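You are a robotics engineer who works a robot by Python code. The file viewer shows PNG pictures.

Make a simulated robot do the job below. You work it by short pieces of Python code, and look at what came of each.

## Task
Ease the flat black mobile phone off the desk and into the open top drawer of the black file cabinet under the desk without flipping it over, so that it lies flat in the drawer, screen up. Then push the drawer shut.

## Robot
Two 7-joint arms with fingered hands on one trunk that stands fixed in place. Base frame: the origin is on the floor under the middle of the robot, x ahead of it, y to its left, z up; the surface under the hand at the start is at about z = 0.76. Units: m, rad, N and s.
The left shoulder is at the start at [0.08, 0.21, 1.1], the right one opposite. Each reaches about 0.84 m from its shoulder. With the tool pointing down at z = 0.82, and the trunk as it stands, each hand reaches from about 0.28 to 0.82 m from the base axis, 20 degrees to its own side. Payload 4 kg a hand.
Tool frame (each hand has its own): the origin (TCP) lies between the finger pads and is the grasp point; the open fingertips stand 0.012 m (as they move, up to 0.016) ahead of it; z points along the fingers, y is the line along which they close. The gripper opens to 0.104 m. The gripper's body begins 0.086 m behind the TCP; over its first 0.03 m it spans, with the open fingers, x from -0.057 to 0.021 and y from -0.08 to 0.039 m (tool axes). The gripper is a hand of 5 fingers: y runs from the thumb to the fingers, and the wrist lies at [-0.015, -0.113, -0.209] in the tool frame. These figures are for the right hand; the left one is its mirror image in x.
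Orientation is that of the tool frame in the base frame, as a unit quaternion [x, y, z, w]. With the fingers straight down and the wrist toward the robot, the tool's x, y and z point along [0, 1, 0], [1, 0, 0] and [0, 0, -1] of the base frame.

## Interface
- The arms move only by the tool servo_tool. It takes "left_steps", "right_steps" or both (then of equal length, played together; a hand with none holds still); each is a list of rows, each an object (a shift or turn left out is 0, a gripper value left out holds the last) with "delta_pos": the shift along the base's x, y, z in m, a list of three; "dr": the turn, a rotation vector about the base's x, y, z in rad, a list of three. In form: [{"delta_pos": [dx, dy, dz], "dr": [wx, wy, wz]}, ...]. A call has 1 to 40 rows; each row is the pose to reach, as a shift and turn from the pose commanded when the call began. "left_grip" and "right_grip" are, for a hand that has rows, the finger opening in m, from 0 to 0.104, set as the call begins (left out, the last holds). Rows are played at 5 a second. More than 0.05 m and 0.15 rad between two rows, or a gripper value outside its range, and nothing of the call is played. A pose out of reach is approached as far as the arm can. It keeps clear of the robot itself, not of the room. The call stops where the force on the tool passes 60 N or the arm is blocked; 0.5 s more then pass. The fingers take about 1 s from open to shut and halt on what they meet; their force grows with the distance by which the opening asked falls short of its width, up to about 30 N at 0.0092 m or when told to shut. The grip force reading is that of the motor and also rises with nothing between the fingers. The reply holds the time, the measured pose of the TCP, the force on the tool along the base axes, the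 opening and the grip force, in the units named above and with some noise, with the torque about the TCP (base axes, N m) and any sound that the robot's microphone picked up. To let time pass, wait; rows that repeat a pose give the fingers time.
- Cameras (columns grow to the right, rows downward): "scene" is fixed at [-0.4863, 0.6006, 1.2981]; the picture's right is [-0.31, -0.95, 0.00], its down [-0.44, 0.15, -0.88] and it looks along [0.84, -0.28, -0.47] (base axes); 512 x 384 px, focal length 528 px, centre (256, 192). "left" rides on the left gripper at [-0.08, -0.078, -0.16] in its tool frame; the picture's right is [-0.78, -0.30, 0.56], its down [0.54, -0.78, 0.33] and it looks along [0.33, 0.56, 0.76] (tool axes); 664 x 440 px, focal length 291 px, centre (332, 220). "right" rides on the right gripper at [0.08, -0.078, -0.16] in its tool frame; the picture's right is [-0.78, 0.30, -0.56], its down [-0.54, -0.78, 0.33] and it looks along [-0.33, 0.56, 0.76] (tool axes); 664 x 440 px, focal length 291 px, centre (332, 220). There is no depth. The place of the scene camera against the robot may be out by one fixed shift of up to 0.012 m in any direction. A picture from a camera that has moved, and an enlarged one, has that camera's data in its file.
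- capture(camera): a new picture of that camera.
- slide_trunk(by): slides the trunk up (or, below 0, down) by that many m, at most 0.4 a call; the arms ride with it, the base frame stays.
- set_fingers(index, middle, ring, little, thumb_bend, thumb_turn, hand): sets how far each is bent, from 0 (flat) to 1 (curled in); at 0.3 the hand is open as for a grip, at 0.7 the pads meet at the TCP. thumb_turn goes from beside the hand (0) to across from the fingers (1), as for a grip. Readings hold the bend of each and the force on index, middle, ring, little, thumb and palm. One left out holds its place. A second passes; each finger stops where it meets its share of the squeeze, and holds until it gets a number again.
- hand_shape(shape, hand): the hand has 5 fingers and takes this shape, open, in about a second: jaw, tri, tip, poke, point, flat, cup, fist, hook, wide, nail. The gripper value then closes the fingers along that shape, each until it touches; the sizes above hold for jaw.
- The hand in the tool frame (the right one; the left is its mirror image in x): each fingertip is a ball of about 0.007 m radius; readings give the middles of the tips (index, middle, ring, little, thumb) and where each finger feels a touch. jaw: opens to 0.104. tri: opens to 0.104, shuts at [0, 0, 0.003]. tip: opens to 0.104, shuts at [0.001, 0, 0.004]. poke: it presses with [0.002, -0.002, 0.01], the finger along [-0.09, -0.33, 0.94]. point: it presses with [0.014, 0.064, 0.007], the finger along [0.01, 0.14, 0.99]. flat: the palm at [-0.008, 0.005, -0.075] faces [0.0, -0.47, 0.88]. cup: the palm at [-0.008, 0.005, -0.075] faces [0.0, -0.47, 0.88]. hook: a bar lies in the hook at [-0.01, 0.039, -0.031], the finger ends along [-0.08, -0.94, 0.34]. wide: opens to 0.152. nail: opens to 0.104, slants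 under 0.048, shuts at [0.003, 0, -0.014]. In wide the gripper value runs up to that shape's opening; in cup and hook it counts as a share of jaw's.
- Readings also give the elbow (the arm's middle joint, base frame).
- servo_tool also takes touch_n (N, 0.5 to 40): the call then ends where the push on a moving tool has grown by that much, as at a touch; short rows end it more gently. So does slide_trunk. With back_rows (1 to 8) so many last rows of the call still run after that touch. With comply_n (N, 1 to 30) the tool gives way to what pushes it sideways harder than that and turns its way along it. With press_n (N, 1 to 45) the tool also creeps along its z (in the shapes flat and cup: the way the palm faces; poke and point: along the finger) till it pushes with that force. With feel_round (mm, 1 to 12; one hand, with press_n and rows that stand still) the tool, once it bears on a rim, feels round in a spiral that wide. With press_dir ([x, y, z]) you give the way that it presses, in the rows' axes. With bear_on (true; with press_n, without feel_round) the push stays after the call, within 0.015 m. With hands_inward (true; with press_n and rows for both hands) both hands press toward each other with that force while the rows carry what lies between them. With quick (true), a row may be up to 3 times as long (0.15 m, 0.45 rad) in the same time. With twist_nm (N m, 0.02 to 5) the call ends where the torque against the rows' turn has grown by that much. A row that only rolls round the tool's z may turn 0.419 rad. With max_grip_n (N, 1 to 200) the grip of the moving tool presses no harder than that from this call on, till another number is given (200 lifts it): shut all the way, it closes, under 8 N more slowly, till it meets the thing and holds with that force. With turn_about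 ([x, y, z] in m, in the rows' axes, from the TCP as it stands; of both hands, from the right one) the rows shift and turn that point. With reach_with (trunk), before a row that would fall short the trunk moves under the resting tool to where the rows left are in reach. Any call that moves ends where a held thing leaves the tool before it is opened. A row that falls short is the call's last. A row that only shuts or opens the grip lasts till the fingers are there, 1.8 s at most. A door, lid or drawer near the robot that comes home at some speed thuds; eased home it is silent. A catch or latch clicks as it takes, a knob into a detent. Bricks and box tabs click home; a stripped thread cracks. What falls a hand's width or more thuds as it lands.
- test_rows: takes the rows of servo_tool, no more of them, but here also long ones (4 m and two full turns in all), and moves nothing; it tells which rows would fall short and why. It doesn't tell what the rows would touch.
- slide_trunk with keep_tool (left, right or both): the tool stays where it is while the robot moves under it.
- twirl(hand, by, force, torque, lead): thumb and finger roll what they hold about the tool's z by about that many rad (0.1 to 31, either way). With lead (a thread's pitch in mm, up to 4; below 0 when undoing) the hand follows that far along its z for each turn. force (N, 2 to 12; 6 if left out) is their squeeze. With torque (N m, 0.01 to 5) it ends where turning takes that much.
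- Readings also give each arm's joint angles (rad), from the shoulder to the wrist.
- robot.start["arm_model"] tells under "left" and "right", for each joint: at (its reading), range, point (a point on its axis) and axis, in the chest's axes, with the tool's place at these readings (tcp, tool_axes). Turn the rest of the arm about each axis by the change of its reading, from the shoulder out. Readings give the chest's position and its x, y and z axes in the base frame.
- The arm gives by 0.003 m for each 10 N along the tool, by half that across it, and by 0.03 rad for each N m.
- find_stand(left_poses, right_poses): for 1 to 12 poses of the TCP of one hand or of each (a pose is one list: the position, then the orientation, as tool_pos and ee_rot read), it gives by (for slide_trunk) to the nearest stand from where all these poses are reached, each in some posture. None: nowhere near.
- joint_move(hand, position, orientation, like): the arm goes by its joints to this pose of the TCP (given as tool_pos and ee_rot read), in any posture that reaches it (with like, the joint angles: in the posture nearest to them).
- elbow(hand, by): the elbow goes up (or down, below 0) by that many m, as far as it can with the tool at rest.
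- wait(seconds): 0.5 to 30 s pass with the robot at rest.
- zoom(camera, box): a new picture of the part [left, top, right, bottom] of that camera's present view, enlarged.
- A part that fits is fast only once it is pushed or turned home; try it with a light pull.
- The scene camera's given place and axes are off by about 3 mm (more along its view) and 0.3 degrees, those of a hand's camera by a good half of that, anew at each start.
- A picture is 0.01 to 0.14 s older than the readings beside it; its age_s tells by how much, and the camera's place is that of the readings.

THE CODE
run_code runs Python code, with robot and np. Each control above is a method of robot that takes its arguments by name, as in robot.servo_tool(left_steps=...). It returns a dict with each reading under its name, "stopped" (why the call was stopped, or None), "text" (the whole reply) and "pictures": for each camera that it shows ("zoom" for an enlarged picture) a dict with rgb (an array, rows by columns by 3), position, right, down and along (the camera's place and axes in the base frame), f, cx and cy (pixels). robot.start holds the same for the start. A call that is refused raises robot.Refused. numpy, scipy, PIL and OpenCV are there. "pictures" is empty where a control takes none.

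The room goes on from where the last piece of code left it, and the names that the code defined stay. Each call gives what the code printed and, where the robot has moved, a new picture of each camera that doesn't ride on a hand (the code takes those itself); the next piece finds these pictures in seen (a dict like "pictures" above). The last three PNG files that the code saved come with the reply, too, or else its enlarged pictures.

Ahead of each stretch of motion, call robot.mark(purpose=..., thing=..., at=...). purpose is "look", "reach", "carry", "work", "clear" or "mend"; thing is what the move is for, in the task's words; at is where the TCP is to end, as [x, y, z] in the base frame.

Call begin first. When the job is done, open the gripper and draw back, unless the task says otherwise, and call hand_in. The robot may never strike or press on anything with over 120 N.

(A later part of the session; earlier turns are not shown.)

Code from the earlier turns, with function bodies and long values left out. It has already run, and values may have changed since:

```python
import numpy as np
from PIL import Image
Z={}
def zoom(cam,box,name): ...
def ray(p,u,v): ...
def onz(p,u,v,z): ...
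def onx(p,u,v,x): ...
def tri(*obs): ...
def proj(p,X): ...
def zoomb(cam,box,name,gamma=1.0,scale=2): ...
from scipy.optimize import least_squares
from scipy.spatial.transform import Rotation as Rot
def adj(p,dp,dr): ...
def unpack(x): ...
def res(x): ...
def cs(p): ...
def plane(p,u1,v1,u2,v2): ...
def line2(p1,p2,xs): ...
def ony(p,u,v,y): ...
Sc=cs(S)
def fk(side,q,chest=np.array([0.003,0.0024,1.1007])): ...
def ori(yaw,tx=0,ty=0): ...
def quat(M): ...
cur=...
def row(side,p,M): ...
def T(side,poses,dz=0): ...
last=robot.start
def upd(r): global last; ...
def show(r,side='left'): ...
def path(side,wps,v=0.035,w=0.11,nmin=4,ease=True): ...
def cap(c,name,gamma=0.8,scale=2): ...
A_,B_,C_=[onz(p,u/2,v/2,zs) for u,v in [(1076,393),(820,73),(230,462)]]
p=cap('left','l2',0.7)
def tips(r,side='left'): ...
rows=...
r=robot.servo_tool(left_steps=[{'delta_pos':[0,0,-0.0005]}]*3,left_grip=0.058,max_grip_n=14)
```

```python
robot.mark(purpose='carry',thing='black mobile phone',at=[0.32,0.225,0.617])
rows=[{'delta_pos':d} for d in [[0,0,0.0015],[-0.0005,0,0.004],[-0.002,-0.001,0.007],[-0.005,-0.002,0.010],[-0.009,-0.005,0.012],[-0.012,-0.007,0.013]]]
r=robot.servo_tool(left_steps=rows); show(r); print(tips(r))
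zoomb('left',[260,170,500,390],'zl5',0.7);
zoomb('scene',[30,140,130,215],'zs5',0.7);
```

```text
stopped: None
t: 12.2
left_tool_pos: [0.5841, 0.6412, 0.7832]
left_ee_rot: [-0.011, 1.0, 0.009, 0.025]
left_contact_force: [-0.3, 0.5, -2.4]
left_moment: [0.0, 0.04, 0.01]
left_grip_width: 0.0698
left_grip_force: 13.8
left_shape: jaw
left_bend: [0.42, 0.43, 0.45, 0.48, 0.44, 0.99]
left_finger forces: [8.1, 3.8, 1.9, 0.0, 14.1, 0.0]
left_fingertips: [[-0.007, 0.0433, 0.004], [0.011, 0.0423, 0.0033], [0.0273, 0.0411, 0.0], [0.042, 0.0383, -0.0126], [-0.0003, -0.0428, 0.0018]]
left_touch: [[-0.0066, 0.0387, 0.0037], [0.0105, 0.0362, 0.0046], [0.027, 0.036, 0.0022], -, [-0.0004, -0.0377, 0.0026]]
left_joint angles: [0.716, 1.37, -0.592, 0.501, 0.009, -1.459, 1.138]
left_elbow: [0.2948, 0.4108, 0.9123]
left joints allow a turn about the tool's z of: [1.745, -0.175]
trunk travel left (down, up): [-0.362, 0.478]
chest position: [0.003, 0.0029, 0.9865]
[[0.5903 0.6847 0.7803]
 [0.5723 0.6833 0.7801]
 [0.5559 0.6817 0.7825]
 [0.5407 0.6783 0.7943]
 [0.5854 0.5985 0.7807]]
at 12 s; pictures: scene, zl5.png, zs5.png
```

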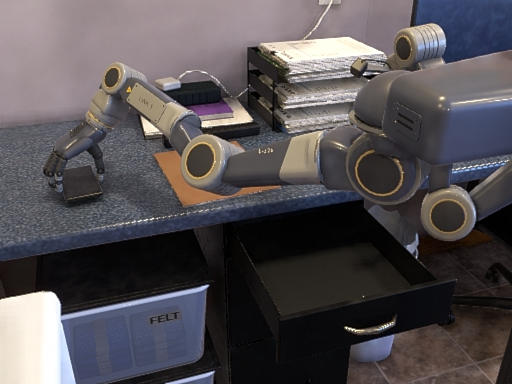

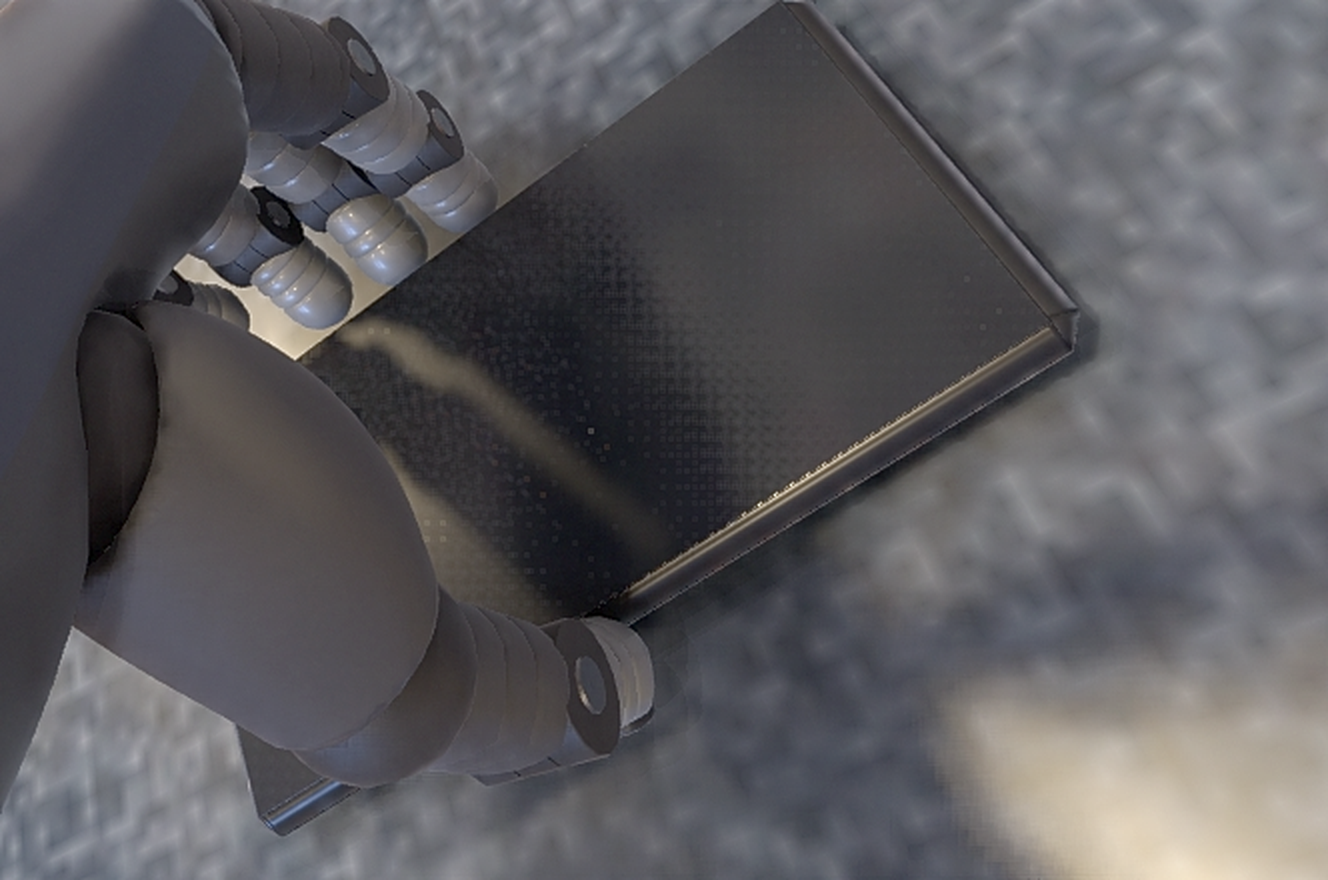

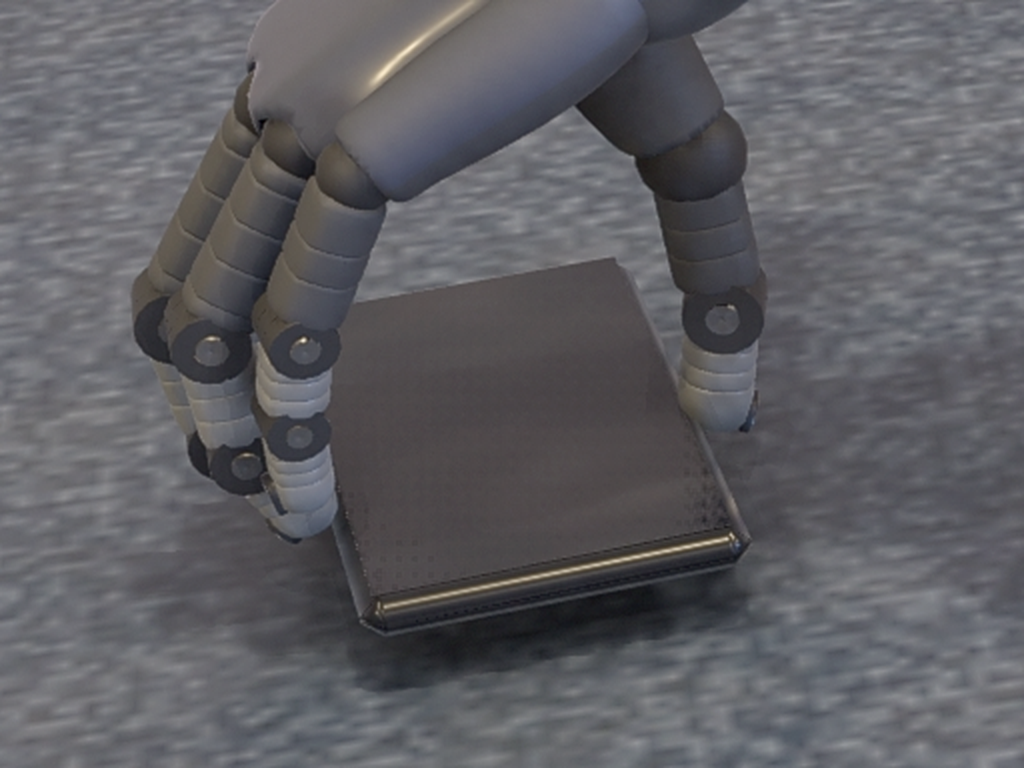

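```python
for t in (0.3,0.4,0.5,0.6,0.7,0.8):
    o,d=ray(Sc,55,293); X=o+d*t; print(t,X,proj(Z['l1'],X)*2,proj(Z['l2'],X)*2)
Mh=cur['left'][1].copy()
def yawed(d): return Rot.from_euler('z',d,degrees=True).as_matrix()@Mh
for up in (0.0,0.06,0.12,0.16):
    print('trunk +',up)
    T('left',[([0.50,0.50,0.80],yawed(-35)),([0.44,0.36,0.80],yawed(-70)),([0.36,0.27,0.80],yawed(-90)),([0.32,0.235,0.79],yawed(-96.5)),([0.32,0.23,0.72],yawed(-96.5)),([0.32,0.23,0.617],yawed(-96.5)),
      ([0.31,0.24,0.72],ori(0)),([0.2,0.25,0.73],ori(0)),([0.08,0.26,0.72],ori(0)),([0.08,0.26,0.64],ori(0,-10)),([0.3,0.26,0.64],ori(0,-25)),([0.45,0.26,0.64],ori(0,-40))],-up)
```

```text
0.3 [-0.2455  0.6295  1.1117] [-904.1244 1239.8748] [-1737.1855  1463.203 ]
0.4 [-0.1652  0.6399  1.053 ] [-601.8006 1124.3018] [-1225.2988  1278.1674]
0.5 [-0.0849  0.6503  0.9944] [-345.8212 1026.4455] [-818.5876 1131.1505]
0.6 [-0.0046  0.6607  0.9357] [-126.2884  942.5221] [-487.6569 1011.5264]
0.7 [0.0757 0.6711 0.877 ] [ 64.0645 869.7536] [-213.1319  912.2918]
0.8 [0.156  0.6815 0.8183] [230.6927 806.0546] [ 18.276 828.643]
trunk + 0.0
left hand would fall short: row 4, 5, 6, 7, 8, 9, 10, 11, 12 (row 4: the arm would meet the robot's body; short by 0.011 m and 0.017 rad; another posture of the arm reaches the last pose; with reach_with the robot looks for a place from which the rows are in reach)
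trunk + 0.06
left hand would fall short: row 8, 9, 10, 11 (row 8: the arm would meet the robot's body; short by 0.077 m and 0.0 rad; another posture of the arm reaches the last pose; with reach_with the robot looks for a place from which the rows are in reach)
trunk + 0.12
every row is in reach
trunk + 0.16
every row is in reach
at 12 s; pictures: scene
```

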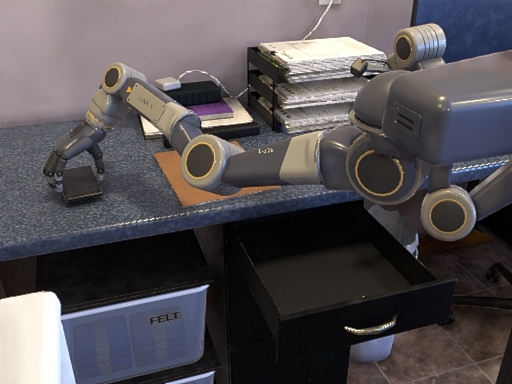

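```python
robot.mark(purpose='carry',thing='black mobile phone',at=[0.32,0.225,0.617])
r=robot.slide_trunk(by=0.14,keep_tool='left'); show(r); print(r['right_tool_pos'])
Mp=yawed(-96.5)
wps=[([0.515,0.53,0.797],yawed(-28)),([0.445,0.38,0.80],yawed(-66)),([0.37,0.275,0.80],yawed(-90)),([0.322,0.235,0.785],Mp),([0.318,0.228,0.735],Mp),([0.318,0.228,0.68],Mp)]
rows=path('left',wps,v=0.026,w=0.09); print(len(rows)); print(robot.test_rows(left_steps=rows)['text'])
for q in rows: print(cur['left'][0]+q['delta_pos'],np.degrees(q['dr']).round(1))
zoomb('left',[260,170,500,390],'zl6',0.7,1);
```

```text
stopped: None
t: 15.0
left_tool_pos: [0.5841, 0.6415, 0.7827]
left_ee_rot: [-0.011, 1.0, 0.009, 0.023]
left_contact_force: [-0.4, -0.2, -0.6]
left_moment: [-0.01, 0.0, -0.02]
left_grip_width: 0.0698
left_grip_force: 13.8
left_shape: jaw
left_bend: [0.42, 0.43, 0.45, 0.48, 0.44, 0.99]
left_finger forces: [7.6, 4.5, 1.8, 0.1, 14.1, 0.1]
left_fingertips: [[-0.007, 0.0433, 0.004], [0.011, 0.0423, 0.0033], [0.0273, 0.0411, 0.0], [0.042, 0.0383, -0.0126], [-0.0003, -0.0428, 0.0018]]
left_touch: [[-0.006, 0.0392, 0.0035], [0.0096, 0.0372, 0.0041], [0.0272, 0.0361, 0.0019], -, [0.0014, -0.0376, 0.0025]]
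left_joint angles: [0.667, 1.218, -0.621, 0.297, -0.037, -1.157, 1.281]
left_elbow: [0.2913, 0.3895, 1.0093]
trunk travel left (down, up): [-0.502, 0.338]
chest position: [0.0038, 0.0021, 1.1261]
[0.4247, 0.0467, 1.0103]
28
every row is in reach
left fingertips at the last pose, as now bent (base frame): [[0.361, 0.218, 0.678], [0.362, 0.235, 0.677], [0.363, 0.252, 0.68], [0.362, 0.267, 0.693], [0.276, 0.232, 0.677]]
[0.5818 0.6382 0.7833] [-0.  -0.  -0.8]
[0.575  0.6282 0.785 ] [-0.  -0.  -3.3]
[0.564  0.6115 0.7878] [-0.  -0.1 -7.5]
[0.5511 0.5915 0.7909] [ -0.   -0.1 -12.5]
[0.5388 0.5716 0.7936] [ -0.   -0.2 -17.5]
[0.527  0.5516 0.7957] [ -0.   -0.2 -22.6]
[0.5159 0.5317 0.7969] [ -0.1  -0.2 -27.6]
[0.5058 0.5119 0.7976] [ -0.1  -0.2 -32.6]
[0.4966 0.4922 0.7982] [ -0.1  -0.2 -37.6]
[0.4881 0.4726 0.7988] [ -0.1  -0.2 -42.7]
[0.4798 0.4529 0.7992] [ -0.1  -0.2 -47.8]
[0.4713 0.4332 0.7996] [ -0.1  -0.2 -52.8]
[0.4623 0.4134 0.7998] [ -0.1  -0.2 -57.8]
[0.4524 0.3935 0.8   ] [ -0.1  -0.2 -62.7]
[0.4411 0.3733 0.8   ] [ -0.1  -0.2 -67.6]
[0.4283 0.3522 0.8   ] [ -0.1  -0.2 -72.7]
[0.4142 0.3306 0.8   ] [ -0.2  -0.2 -77.9]
[0.3989 0.3094 0.8   ] [ -0.2  -0.2 -82.8]
[0.3829 0.2893 0.8   ] [ -0.2  -0.2 -87.2]
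[0.3659 0.271  0.7998] [ -0.2  -0.2 -90.7]
[0.3429 0.252  0.7959] [ -0.2  -0.2 -94.1]
[0.3243 0.2375 0.788 ] [ -0.2  -0.2 -96.3]
[0.3199 0.2315 0.7725] [ -0.2  -0.2 -96.5]
[0.3181 0.2282 0.7438] [ -0.2  -0.2 -96.5]
[0.318 0.228 0.718] [ -0.2  -0.2 -96.5]
[0.318  0.228  0.6969] [ -0.2  -0.2 -96.5]
[0.318  0.228  0.6842] [ -0.2  -0.2 -96.5]
[0.318 0.228 0.68 ] [ -0.2  -0.2 -96.5]
at 15 s; pictures: scene, zl6.png
```

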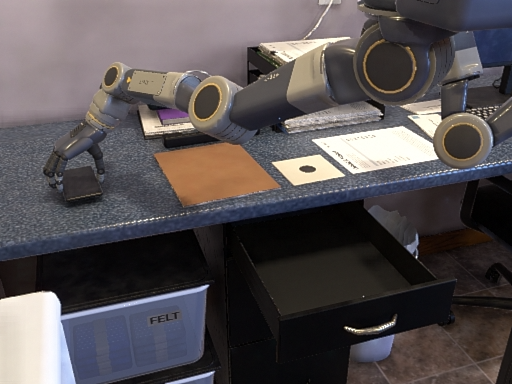

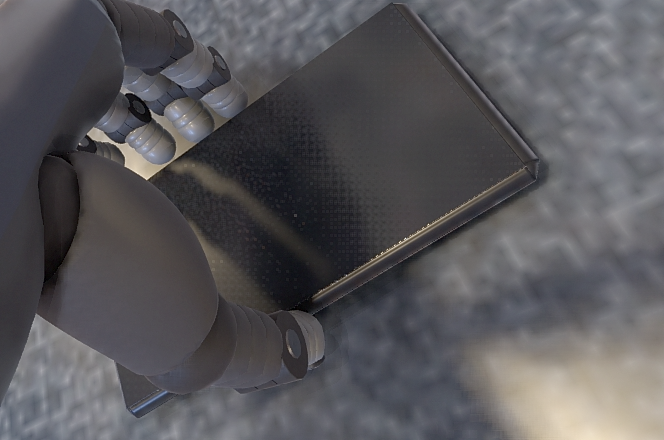

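```python
wps=[([0.515,0.53,0.797],yawed(-28)),([0.445,0.38,0.80],yawed(-66)),([0.37,0.275,0.80],yawed(-90)),([0.322,0.235,0.785],Mp),([0.318,0.228,0.735],Mp),([0.318,0.228,0.645],Mp)]
rows=path('left',wps,v=0.024,w=0.09); print(len(rows)); t=robot.test_rows(left_steps=rows)['text']; print(t)
assert t.startswith('every row')
robot.mark(purpose='carry',thing='black mobile phone',at=[0.318,0.228,0.617])
r=robot.servo_tool(left_steps=rows); show(r); print(tips(r))
cap('left','l7',0.6); cap('right','r7',0.6);
zoomb('scene',[220,190,480,384],'zs7',0.6);
```

```text
30
every row is in reach
left fingertips at the last pose, as now bent (base frame): [[0.361, 0.218, 0.643], [0.362, 0.235, 0.642], [0.363, 0.252, 0.645], [0.362, 0.267, 0.658], [0.276, 0.232, 0.642]]
stopped: stopped in row 12 (left hand): the held thing left the tool; the commanded pose is now the measured one
t: 17.7
left_tool_pos: [0.4894, 0.4697, 0.801]
left_ee_rot: [0.362, 0.932, -0.001, 0.03]
left_contact_force: [-0.6, 1.2, 0.4]
left_moment: [0.02, 0.0, 0.03]
left_grip_width: 0.0565
left_grip_force: 0.1
left_shape: jaw
left_bend: [0.48, 0.48, 0.48, 0.48, 0.5, 1.0]
left_finger forces: [0.1, 0.0, 0.0, 0.0, 0.0, 0.1]
left_fingertips: [[-0.006, 0.0355, 0.0035], [0.0113, 0.0361, 0.0042], [0.0278, 0.0366, -0.0002], [0.042, 0.0383, -0.0126], [-0.0001, -0.0372, 0.0032]]
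left_joint angles: [1.138, 0.559, -0.803, 1.639, 0.11, -1.417, 0.576]
left_elbow: [0.1278, 0.3485, 0.8652]
left joints allow a turn about the tool's z of: [3.142, -1.222]
trunk travel left (down, up): [-0.502, 0.338]
chest position: [0.0027, 0.0027, 1.127]
stopped in row 12 (left hand): the held thing left the tool; the commanded pose is now the measured one
[[0.518  0.4918 0.7986]
 [0.5057 0.5039 0.7969]
 [0.4936 0.5155 0.8004]
 [0.4836 0.5266 0.812 ]
 [0.4646 0.4421 0.7971]]
at 18 s; pictures: scene, l7.png, r7.png, zs7.png
```

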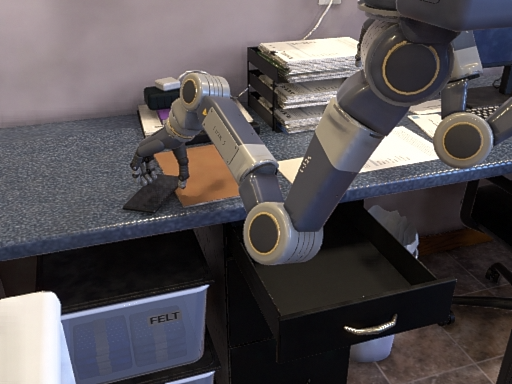

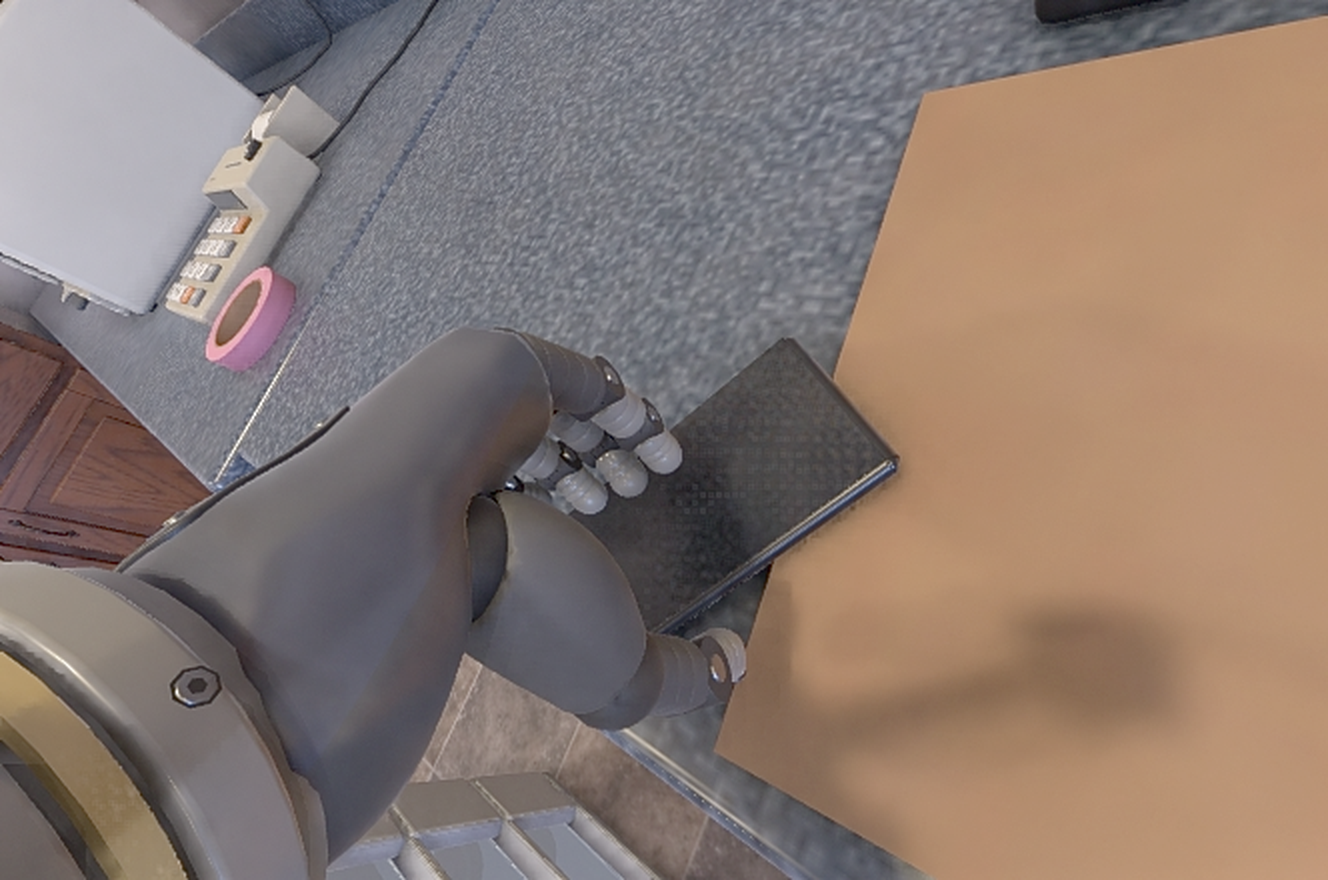

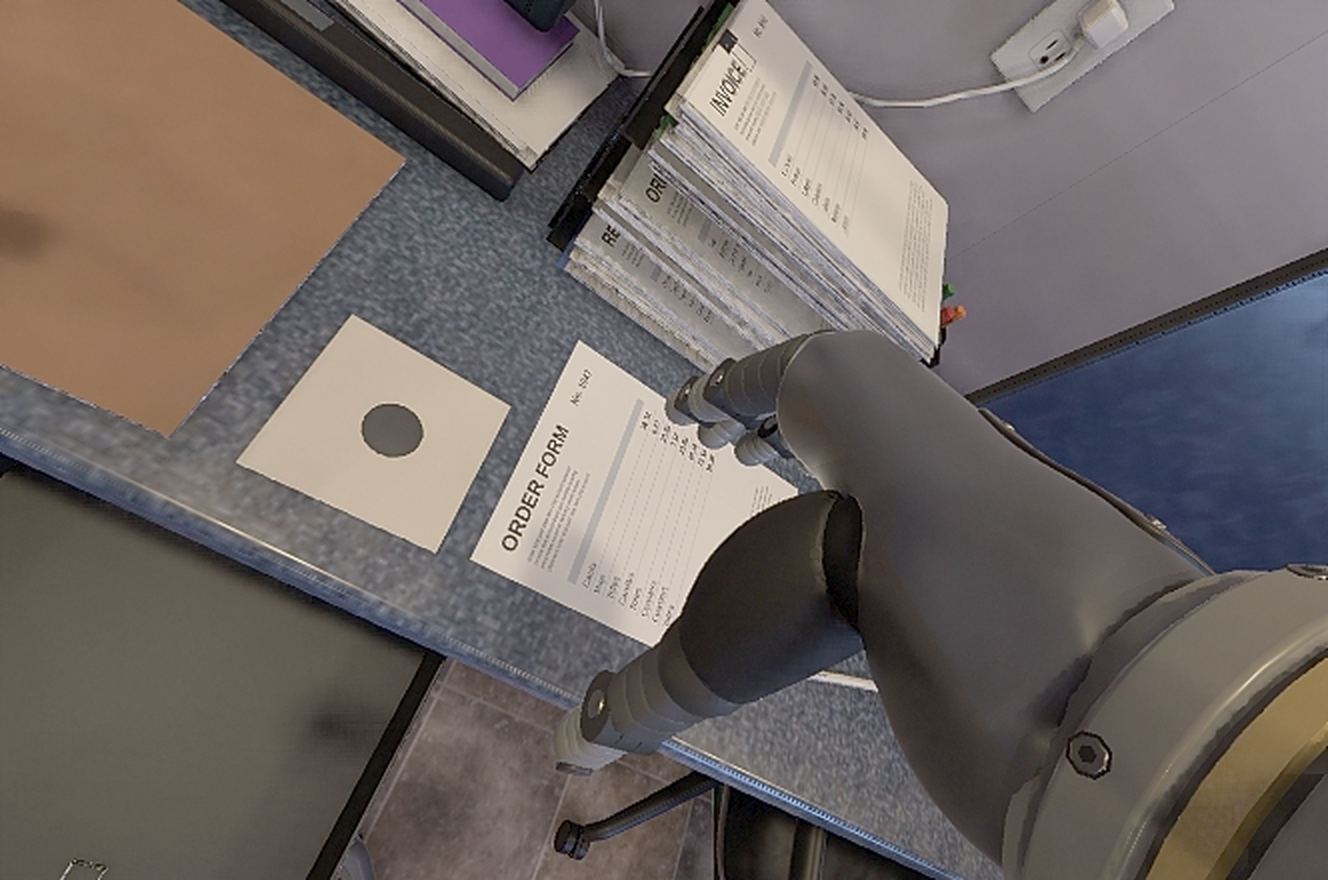

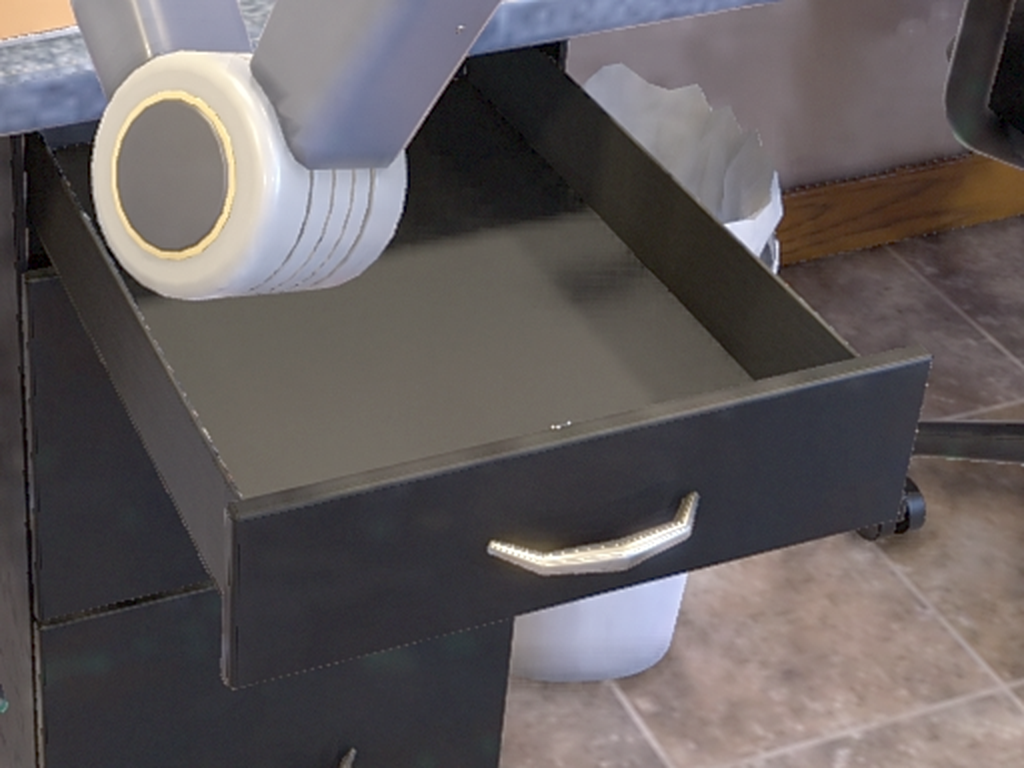

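```python
def crop(n,box,s=4,g=0.6):
    im=Image.fromarray((255*(Z[n]['rgb']/255.)**g).astype(np.uint8)).crop(box); return im.resize((im.width*s,im.height*s),Image.BICUBIC)
W=Image.new('RGB',(3*400,3*320))
for i,n in enumerate(['zl4','zl5','zl6']):
    for j,box in enumerate([(470,120,570,200),(100,360,200,440),(345,0,445,80)]):
        W.paste(crop(n,box),(400*i,320*j))
W.save('cmp.png')
zoomb('left',[280,150,480,350],'zl8',0.7);
zoomb('scene',[105,160,205,235],'zs8',0.7);
```

```text
at 18 s; pictures: cmp.png, zl8.png, zs8.png
```

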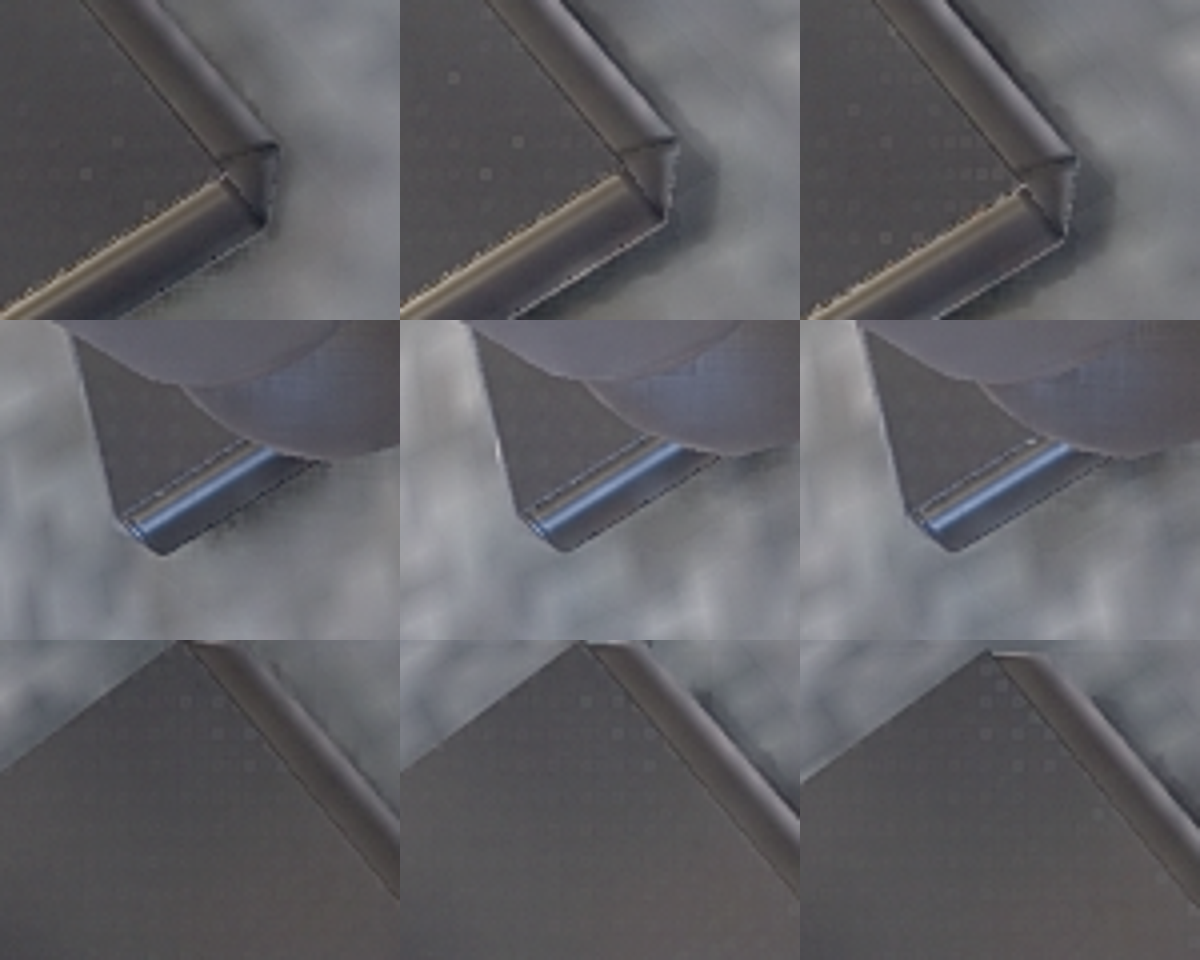

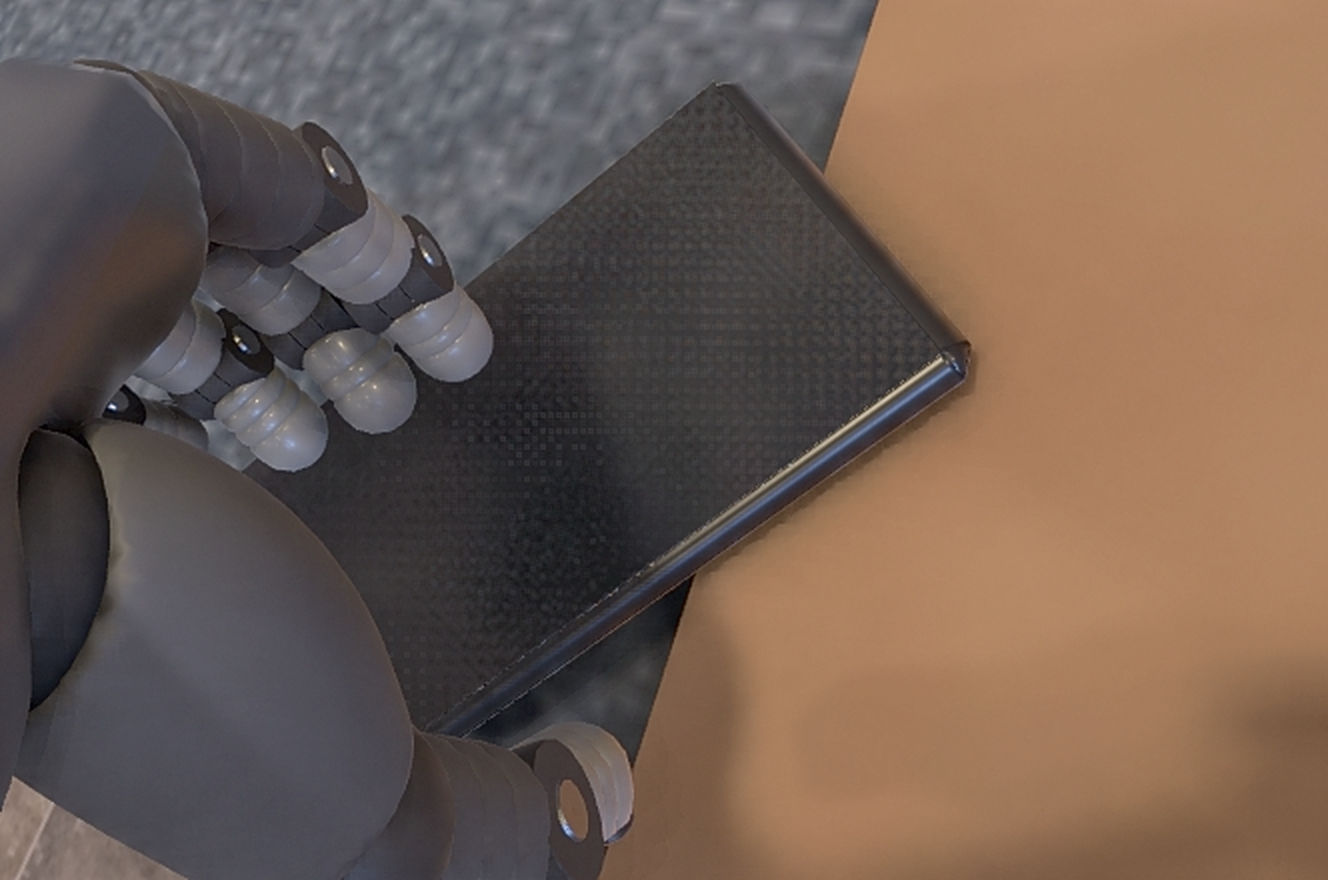

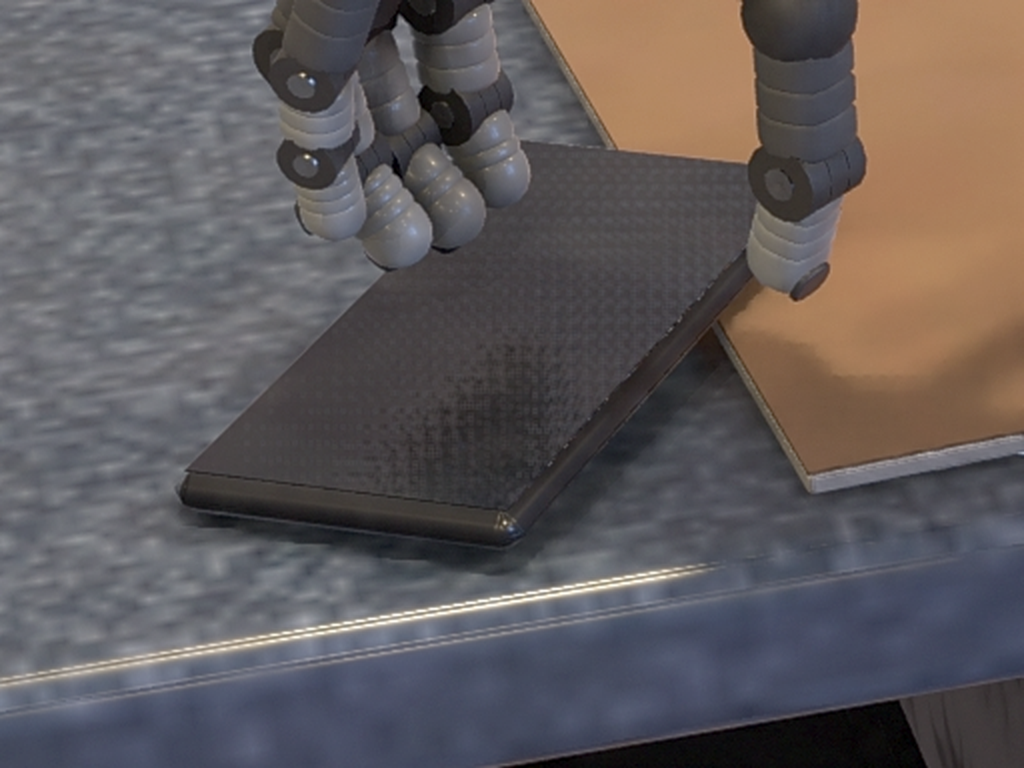

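```python
l8=Z['zl8']; s8=cs(Z['zs8']); l7=Z['l7']
print('tips in scene',[proj(s8,t)*2 for t in tips(last)])
print('tips in left',[proj(l8,t)*2 for t in tips(last)])
print('folder corner top',tri((l7,715/2,749/2),(s8,808/2,474/2)), 'bottom',onz(s8,812/2,492/2,0.7617))
for z in (0.7655,0.7665): print('folder edge',z,[onz(l8,u/2,v/2,z) for u,v in [(877,0),(826,172),(694,578),(636,762)]],onz(l7,715/2,749/2,z),onz(l7,924/2,95/2,z))
print('desk edge',[onz(s8,u/2,v/2,0.7617) for u,v in [(0,683),(700,567)]],[onz(s8,u/2,v/2,0.757) for u,v in [(0,712),(940,561)]])
print('desk edge l',[onz(l7,u/2,v/2,0.7617) for u,v in [(625,730),(830,865)]],[onz(l7,u/2,v/2,0.757) for u,v in [(604,732),(810,878)]])
Lh,Wh=0.1434/2,0.0700/2
def ph(x):
    M=Rot.from_euler('ZYX',x[3:6]).as_matrix()
    return {n:x[:3]+M@[a_*Lh,b_*Wh,0] for n,a_,b_ in [('A',1,-1),('B',1,1),('C',-1,1),('D',-1,-1)]}
def dl(p,X1,X2,u,v):
    q1,q2=proj(p,X1),proj(p,X2); t=(q2-q1)/np.linalg.norm(q2-q1); e=np.array([u,v])-q1; return (t[0]*e[1]-t[1]*e[0])/p['f']
def rs(x):
    c=ph(x); s=adj(s8,x[6:9],np.zeros(3)); r=[]
    for p,n,u,v in [(l8,'A',940,352),(l8,'B',714,85),(s,'C',188,470),(s,'D',503,510)]:
        r+=list((proj(p,c[n])-[u/2,v/2])/p['f']*(1.2 if p is s else 0.2)/0.0003)
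    for p,n1,n2,u,v in [(l8,'A','D',430,724),(l8,'B','C',245,468),(l8,'B','C',465,286),(s,'A','B',525,142),(s,'A','B',750,165),(s,'B','C',390,268),(s,'A','D',745,250)]:
        r.append(dl(p,c[n1],c[n2],u/2,v/2)*(1.2 if p is s else 0.2)/0.0003)
    r+=list(x[6:9]/0.003)
    return np.array(r)
so=least_squares(rs,[0.5,0.5,0.772,-0.6,0,0,0,0,0]); print(so.x[:3],np.degrees(so.x[3:6]),so.x[6:],so.cost); print(ph(so.x))
```

```text
tips in scene [array([495.8573, 174.9951]), array([445.6884, 216.6253]), array([394.0173, 235.3981]), array([337.5617, 212.7625]), array([788.7401, 259.7   ])]
tips in left [array([464.8359, 342.2129]), array([386.6541, 394.4263]), array([297.6695, 434.2529]), array([185.7171, 449.4134]), array([593.2839, 793.2271])]
folder corner top (array([0.4331, 0.4477, 0.7665]), [0.0012, 0.0012]) bottom [0.4333 0.4461 0.7617]
folder edge 0.7655 [array([0.6075, 0.4623, 0.7655]), array([0.5725, 0.4592, 0.7655]), array([0.4981, 0.4543, 0.7655]), array([0.4678, 0.452 , 0.7655])] [0.4331 0.4494 0.7655] [0.7114 0.469  0.7655]
folder edge 0.7665 [array([0.6068, 0.4619, 0.7665]), array([0.5721, 0.4587, 0.7665]), array([0.498 , 0.4538, 0.7665]), array([0.4679, 0.4516, 0.7665])] [0.4334 0.4489 0.7665] [0.7102 0.4685 0.7665]
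desk edge [array([0.4108, 0.6027, 0.7617]), array([0.4115, 0.4722, 0.7617])] [array([0.4084, 0.6035, 0.757 ]), array([0.407 , 0.4266, 0.757 ])]
desk edge l [array([0.4195, 0.4868, 0.7617]), array([0.4232, 0.4054, 0.7617])] [array([0.4126, 0.4982, 0.757 ]), array([0.4153, 0.4104, 0.757 ])]
[0.5043 0.4962 0.7724] [-35.7968  -1.8393  -2.4007] [-0.0034  0.004   0.0008] 10.830208631309743
{'A': array([0.5419, 0.4259, 0.7762]), 'B': array([0.5829, 0.4826, 0.7733]), 'C': array([0.4666, 0.5664, 0.7687]), 'D': array([0.4256, 0.5098, 0.7716])}
at 18 s; pictures: none, as the robot has not moved
```

```python
Mg=ori(50.5,-0.4,-2.5)
xh,yh=Mg[:,0]*[1,1,0],Mg[:,1]*[1,1,0]
pc=np.array([0.5046,0.4947,0.0])
pg=pc-0.0005*xh+0.002*yh; pg[2]=0.772; print(pg)
robot.mark(purpose='mend',thing='black mobile phone',at=[float(x) for x in pg])
rows=path('left',[(pg+[0,0,0.019],Mg)],v=0.012,nmin=5); print(len(rows))
r=robot.servo_tool(left_steps=rows,left_grip=0.083); show(r); print(tips(r))
p=zoomb('left',[260,150,500,390],'zl9',0.7);
print([proj(p,X)*2 for X in ph(so.x).values()])
print('tips in left',[proj(p,t)*2 for t in tips(last)])
zoomb('scene',[105,160,205,235],'zs9',0.7);
```

```text
[0.5063 0.4959 0.772 ]
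6
stopped: None
t: 19.2
left_tool_pos: [0.505, 0.4955, 0.7906]
left_ee_rot: [0.337, 0.941, -0.004, 0.024]
left_contact_force: [-0.1, -0.2, -0.4]
left_moment: [0.0, -0.01, -0.01]
left_grip_width: 0.0822
left_grip_force: 0.0
left_shape: jaw
left_bend: [0.38, 0.38, 0.38, 0.39, 0.39, 0.98]
left_finger forces: [0.1, 0.0, 0.0, 0.1, 0.1, 0.0]
left_fingertips: [[-0.0061, 0.0481, 0.0038], [0.0115, 0.0488, 0.0046], [0.0289, 0.049, 0.0], [0.0433, 0.0486, -0.0147], [-0.0008, -0.0499, 0.0028]]
left_joint angles: [1.087, 0.625, -0.773, 1.497, 0.106, -1.374, 0.621]
left_elbow: [0.1427, 0.3606, 0.8736]
left joints allow a turn about the tool's z of: [2.269, -2.094]
trunk travel left (down, up): [-0.502, 0.338]
chest position: [0.0014, 0.0029, 1.1267]
[[0.5404 0.5287 0.7875]
 [0.5273 0.5404 0.7859]
 [0.5138 0.5517 0.7896]
 [0.5018 0.5609 0.8036]
 [0.4741 0.4564 0.7874]]
[array([986.0522, 430.107 ]), array([770.0581, 134.4873]), array([254.8276, 508.1922]), array([321.2216, 822.1229])]
tips in left [array([465.5371, 239.2848]), array([403.3716, 282.5592]), array([329.5405, 317.5862]), array([233.0241, 334.324 ]), array([613.0928, 735.3397])]
at 19 s; pictures: scene, zl9.png, zs9.png
```

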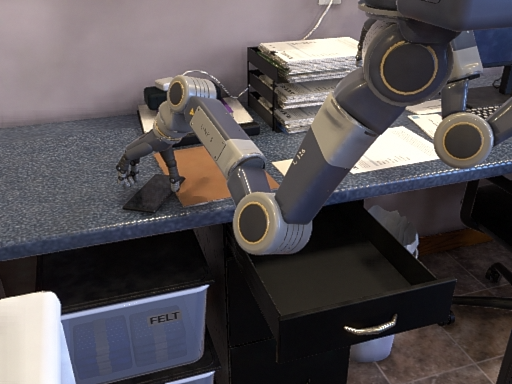

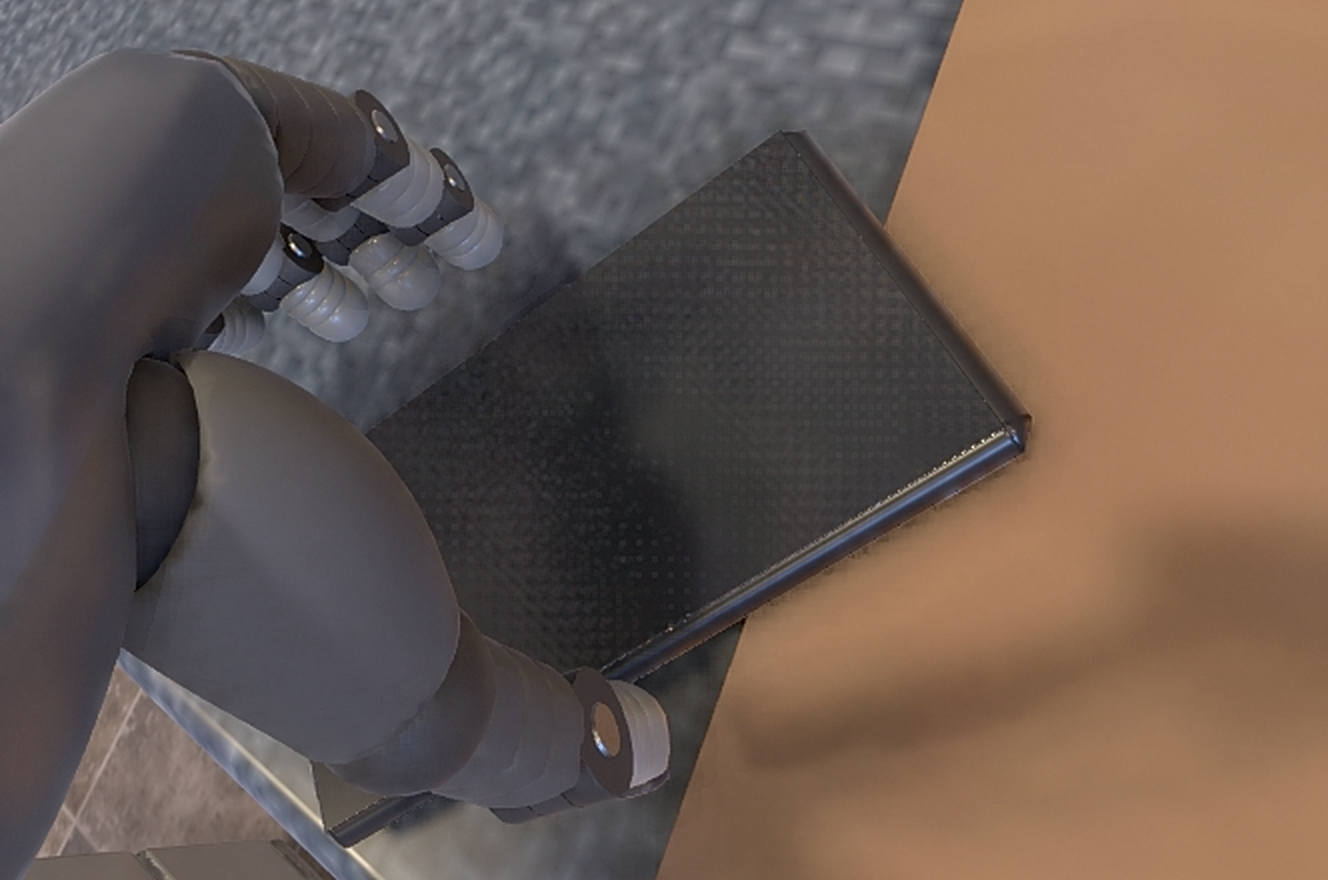

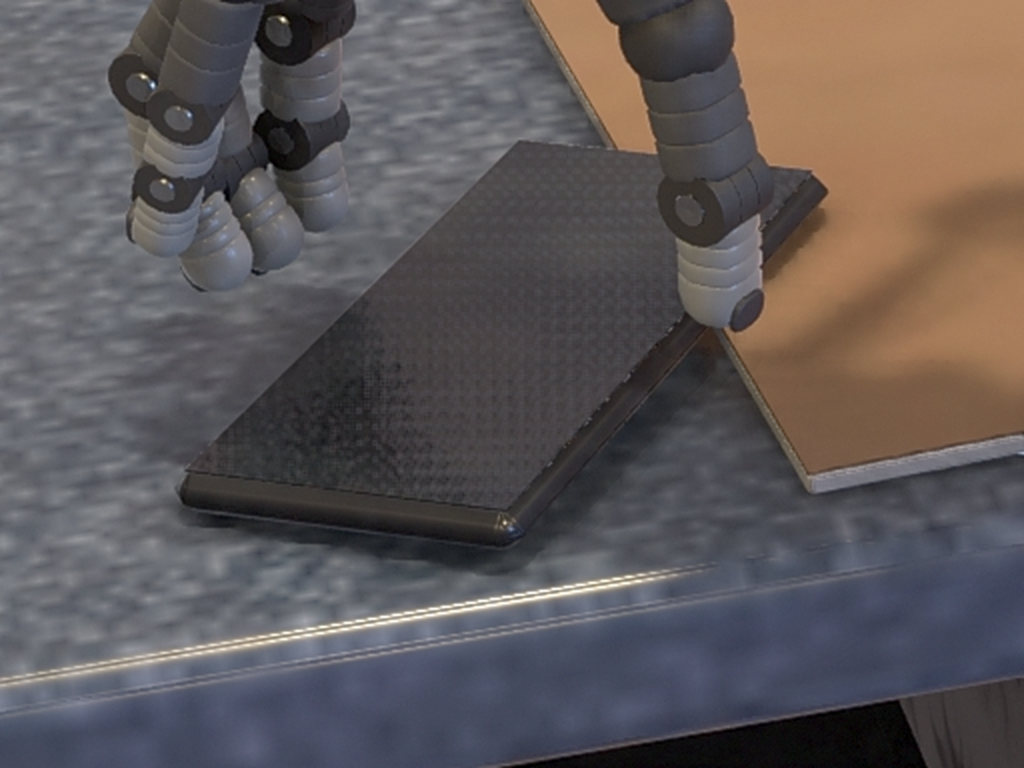

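```python
l9=Z['zl9']; s9=cs(Z['zs9'])
def rs9(x):
    c=ph(x); s=adj(s9,x[6:9],np.zeros(3)); r=[]
    for p,n,u,v in [(l9,'A',1005,428),(l9,'B',783,133),(l9,'D',329,829),(s,'C',188,470),(s,'D',503,510),(s,'B',519,141),(s,'A',811,171)]:
        r+=list((proj(p,c[n])-[u/2,v/2])/p['f']*(1.2 if p is s else 0.2)/0.0003)
    for p,n1,n2,u,v in [(l9,'A','D',603,668),(l9,'B','C',368,430)]:
        r.append(dl(p,c[n1],c[n2],u/2,v/2)*0.2/0.0003)
    r+=list(x[6:9]/0.003)
    return np.array(r)
so9=least_squares(rs9,so.x); print(so9.x[:3],np.degrees(so9.x[3:6]),so9.x[6:],so9.cost); print(ph(so9.x))
fe=[onz(l9,u/2,v/2,0.7663) for u,v in [(963,0),(886,228),(745,620),(656,878)]]; print(fe)
# same measure for the first grip (phone known to be centred between the pads), and the scene view of the phone lying flat
def fitL(p,pts,lines,x0,zfix=None):
    def f(x):
        c=ph(x); r=[]
        for n,u,v in pts: r+=list((proj(p,c[n])-[u/2,v/2])/p['f']*0.2/0.0003)
        for n1,n2,u,v in lines: r.append(dl(p,c[n1],c[n2],u/2,v/2)*0.2/0.0003)
        return np.array(r)
    s_=least_squares(f,x0); return s_.x,s_.cost
x4,c4=fitL(Z['zl4'],[('A',1050,328),('B',785,1),('D',259,818)],[('B','C',300,358),('A','D',630,590)],[0.6,0.65,0.77,0.11,0,0]); print('grip1',x4[:3],np.degrees(x4[3:]),c4)
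s1=cs(Z['zs1']); s1b=adj(s1,so9.x[6:9],np.zeros(3))
T9=tips(last); n=np.array([np.sin(-so9.x[3]),np.cos(so9.x[3]),0]); ax_=np.array([n[1],-n[0],0])
print('tips across/along phone',(T9-so9.x[:3])@n,(T9-so9.x[:3])@ax_)
T4=np.array([[0.6056,0.6926,0.7697],[0.5876,0.6912,0.7695],[0.5712,0.6897,0.772],[0.6006,0.6064,0.7699]]); n4=np.array([-np.sin(x4[3]),np.cos(x4[3]),0])
print('grip1 across/along',(T4-x4[:3])@n4,(T4-x4[:3])@np.array([n4[1],-n4[0],0]))
```

```text
[0.505  0.4933 0.7736] [-35.7163  -1.9087  -2.5641] [-0.0047  0.0011  0.0029] 9.535700614118147
{'A': array([0.5427, 0.4231, 0.7775]), 'B': array([0.5836, 0.4798, 0.7744]), 'C': array([0.4673, 0.5635, 0.7696]), 'D': array([0.4264, 0.5068, 0.7728])}
[array([0.6208, 0.4608, 0.7663]), array([0.5727, 0.4568, 0.7663]), array([0.498 , 0.4519, 0.7663]), array([0.4541, 0.4485, 0.7663])]
grip1 [0.602  0.6495 0.77  ] [ 5.9827 -0.0786 -0.6583] 2.052258486259276
tips across/along phone [ 0.0494  0.0512  0.0525  0.053  -0.0481] [ 0.0081 -0.0094 -0.0269 -0.042  -0.0035]
grip1 across/along [ 0.0425  0.043   0.0432 -0.0427] [ 0.0081 -0.0099 -0.0264 -0.0059]
at 19 s; pictures: none, as the robot has not moved
```

```python
d=0.002*n+0.002*ax_
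dr=[0,0,float(np.radians(-1.5))]
rows=[{'delta_pos':[float(d[0]*.6),float(d[1]*.6),-0.003],'dr':[0,0,dr[2]*.6]},{'delta_pos':[float(d[0]),float(d[1]),-0.007],'dr':dr}]+[{'delta_pos':[float(d[0]),float(d[1]),-0.007-0.002*i],'dr':dr} for i in range(1,10)]
r=robot.servo_tool(left_steps=rows,touch_n=4); show(r); print(tips(r))
zoomb('left',[260,150,500,390],'zl10',0.7);
zoomb('scene',[105,160,205,235],'zs10',0.7);
```

```text
stopped: stopped in row 11 (left hand): the force on the tool changed by as much as was asked; the commanded pose now lies on the row's line, as far along as the tool got
t: 22.0
left_tool_pos: [0.5098, 0.4957, 0.7719]
left_ee_rot: [0.352, 0.936, -0.001, 0.022]
left_contact_force: [-0.7, -0.9, 1.2]
left_moment: [-0.1, 0.08, 0.0]
left_grip_width: 0.078
left_grip_force: 5.3
left_shape: jaw
left_bend: [0.42, 0.42, 0.44, 0.44, 0.38, 0.99]
left_finger forces: [1.3, 0.0, 0.2, 0.1, 4.0, 0.1]
left_fingertips: [[-0.0063, 0.0436, 0.0037], [0.0105, 0.0436, 0.0035], [0.0271, 0.0407, 0.0001], [0.0426, 0.0439, -0.013], [0.0003, -0.0461, 0.0038]]
left_touch: [[-0.0059, 0.0386, 0.0039], -, -, -, [0.0011, -0.0446, 0.008]]
left_joint angles: [1.091, 0.6, -0.778, 1.454, 0.103, -1.302, 0.59]
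left_elbow: [0.1414, 0.354, 0.8688]
left joints allow a turn about the tool's z of: [2.269, -1.92]
trunk travel left (down, up): [-0.502, 0.338]
chest position: [0.001, 0.0026, 1.1267]
stopped in row 11 (left hand): the force on the tool changed by as much as was asked; the commanded pose now lies on the row's line, as far along as the tool got
[[0.5434 0.5243 0.7691]
 [0.5308 0.5354 0.7686]
 [0.5163 0.5442 0.7712]
 [0.5062 0.557  0.7837]
 [0.4794 0.4612 0.7675]]
at 22 s; pictures: scene, zl10.png, zs10.png
```

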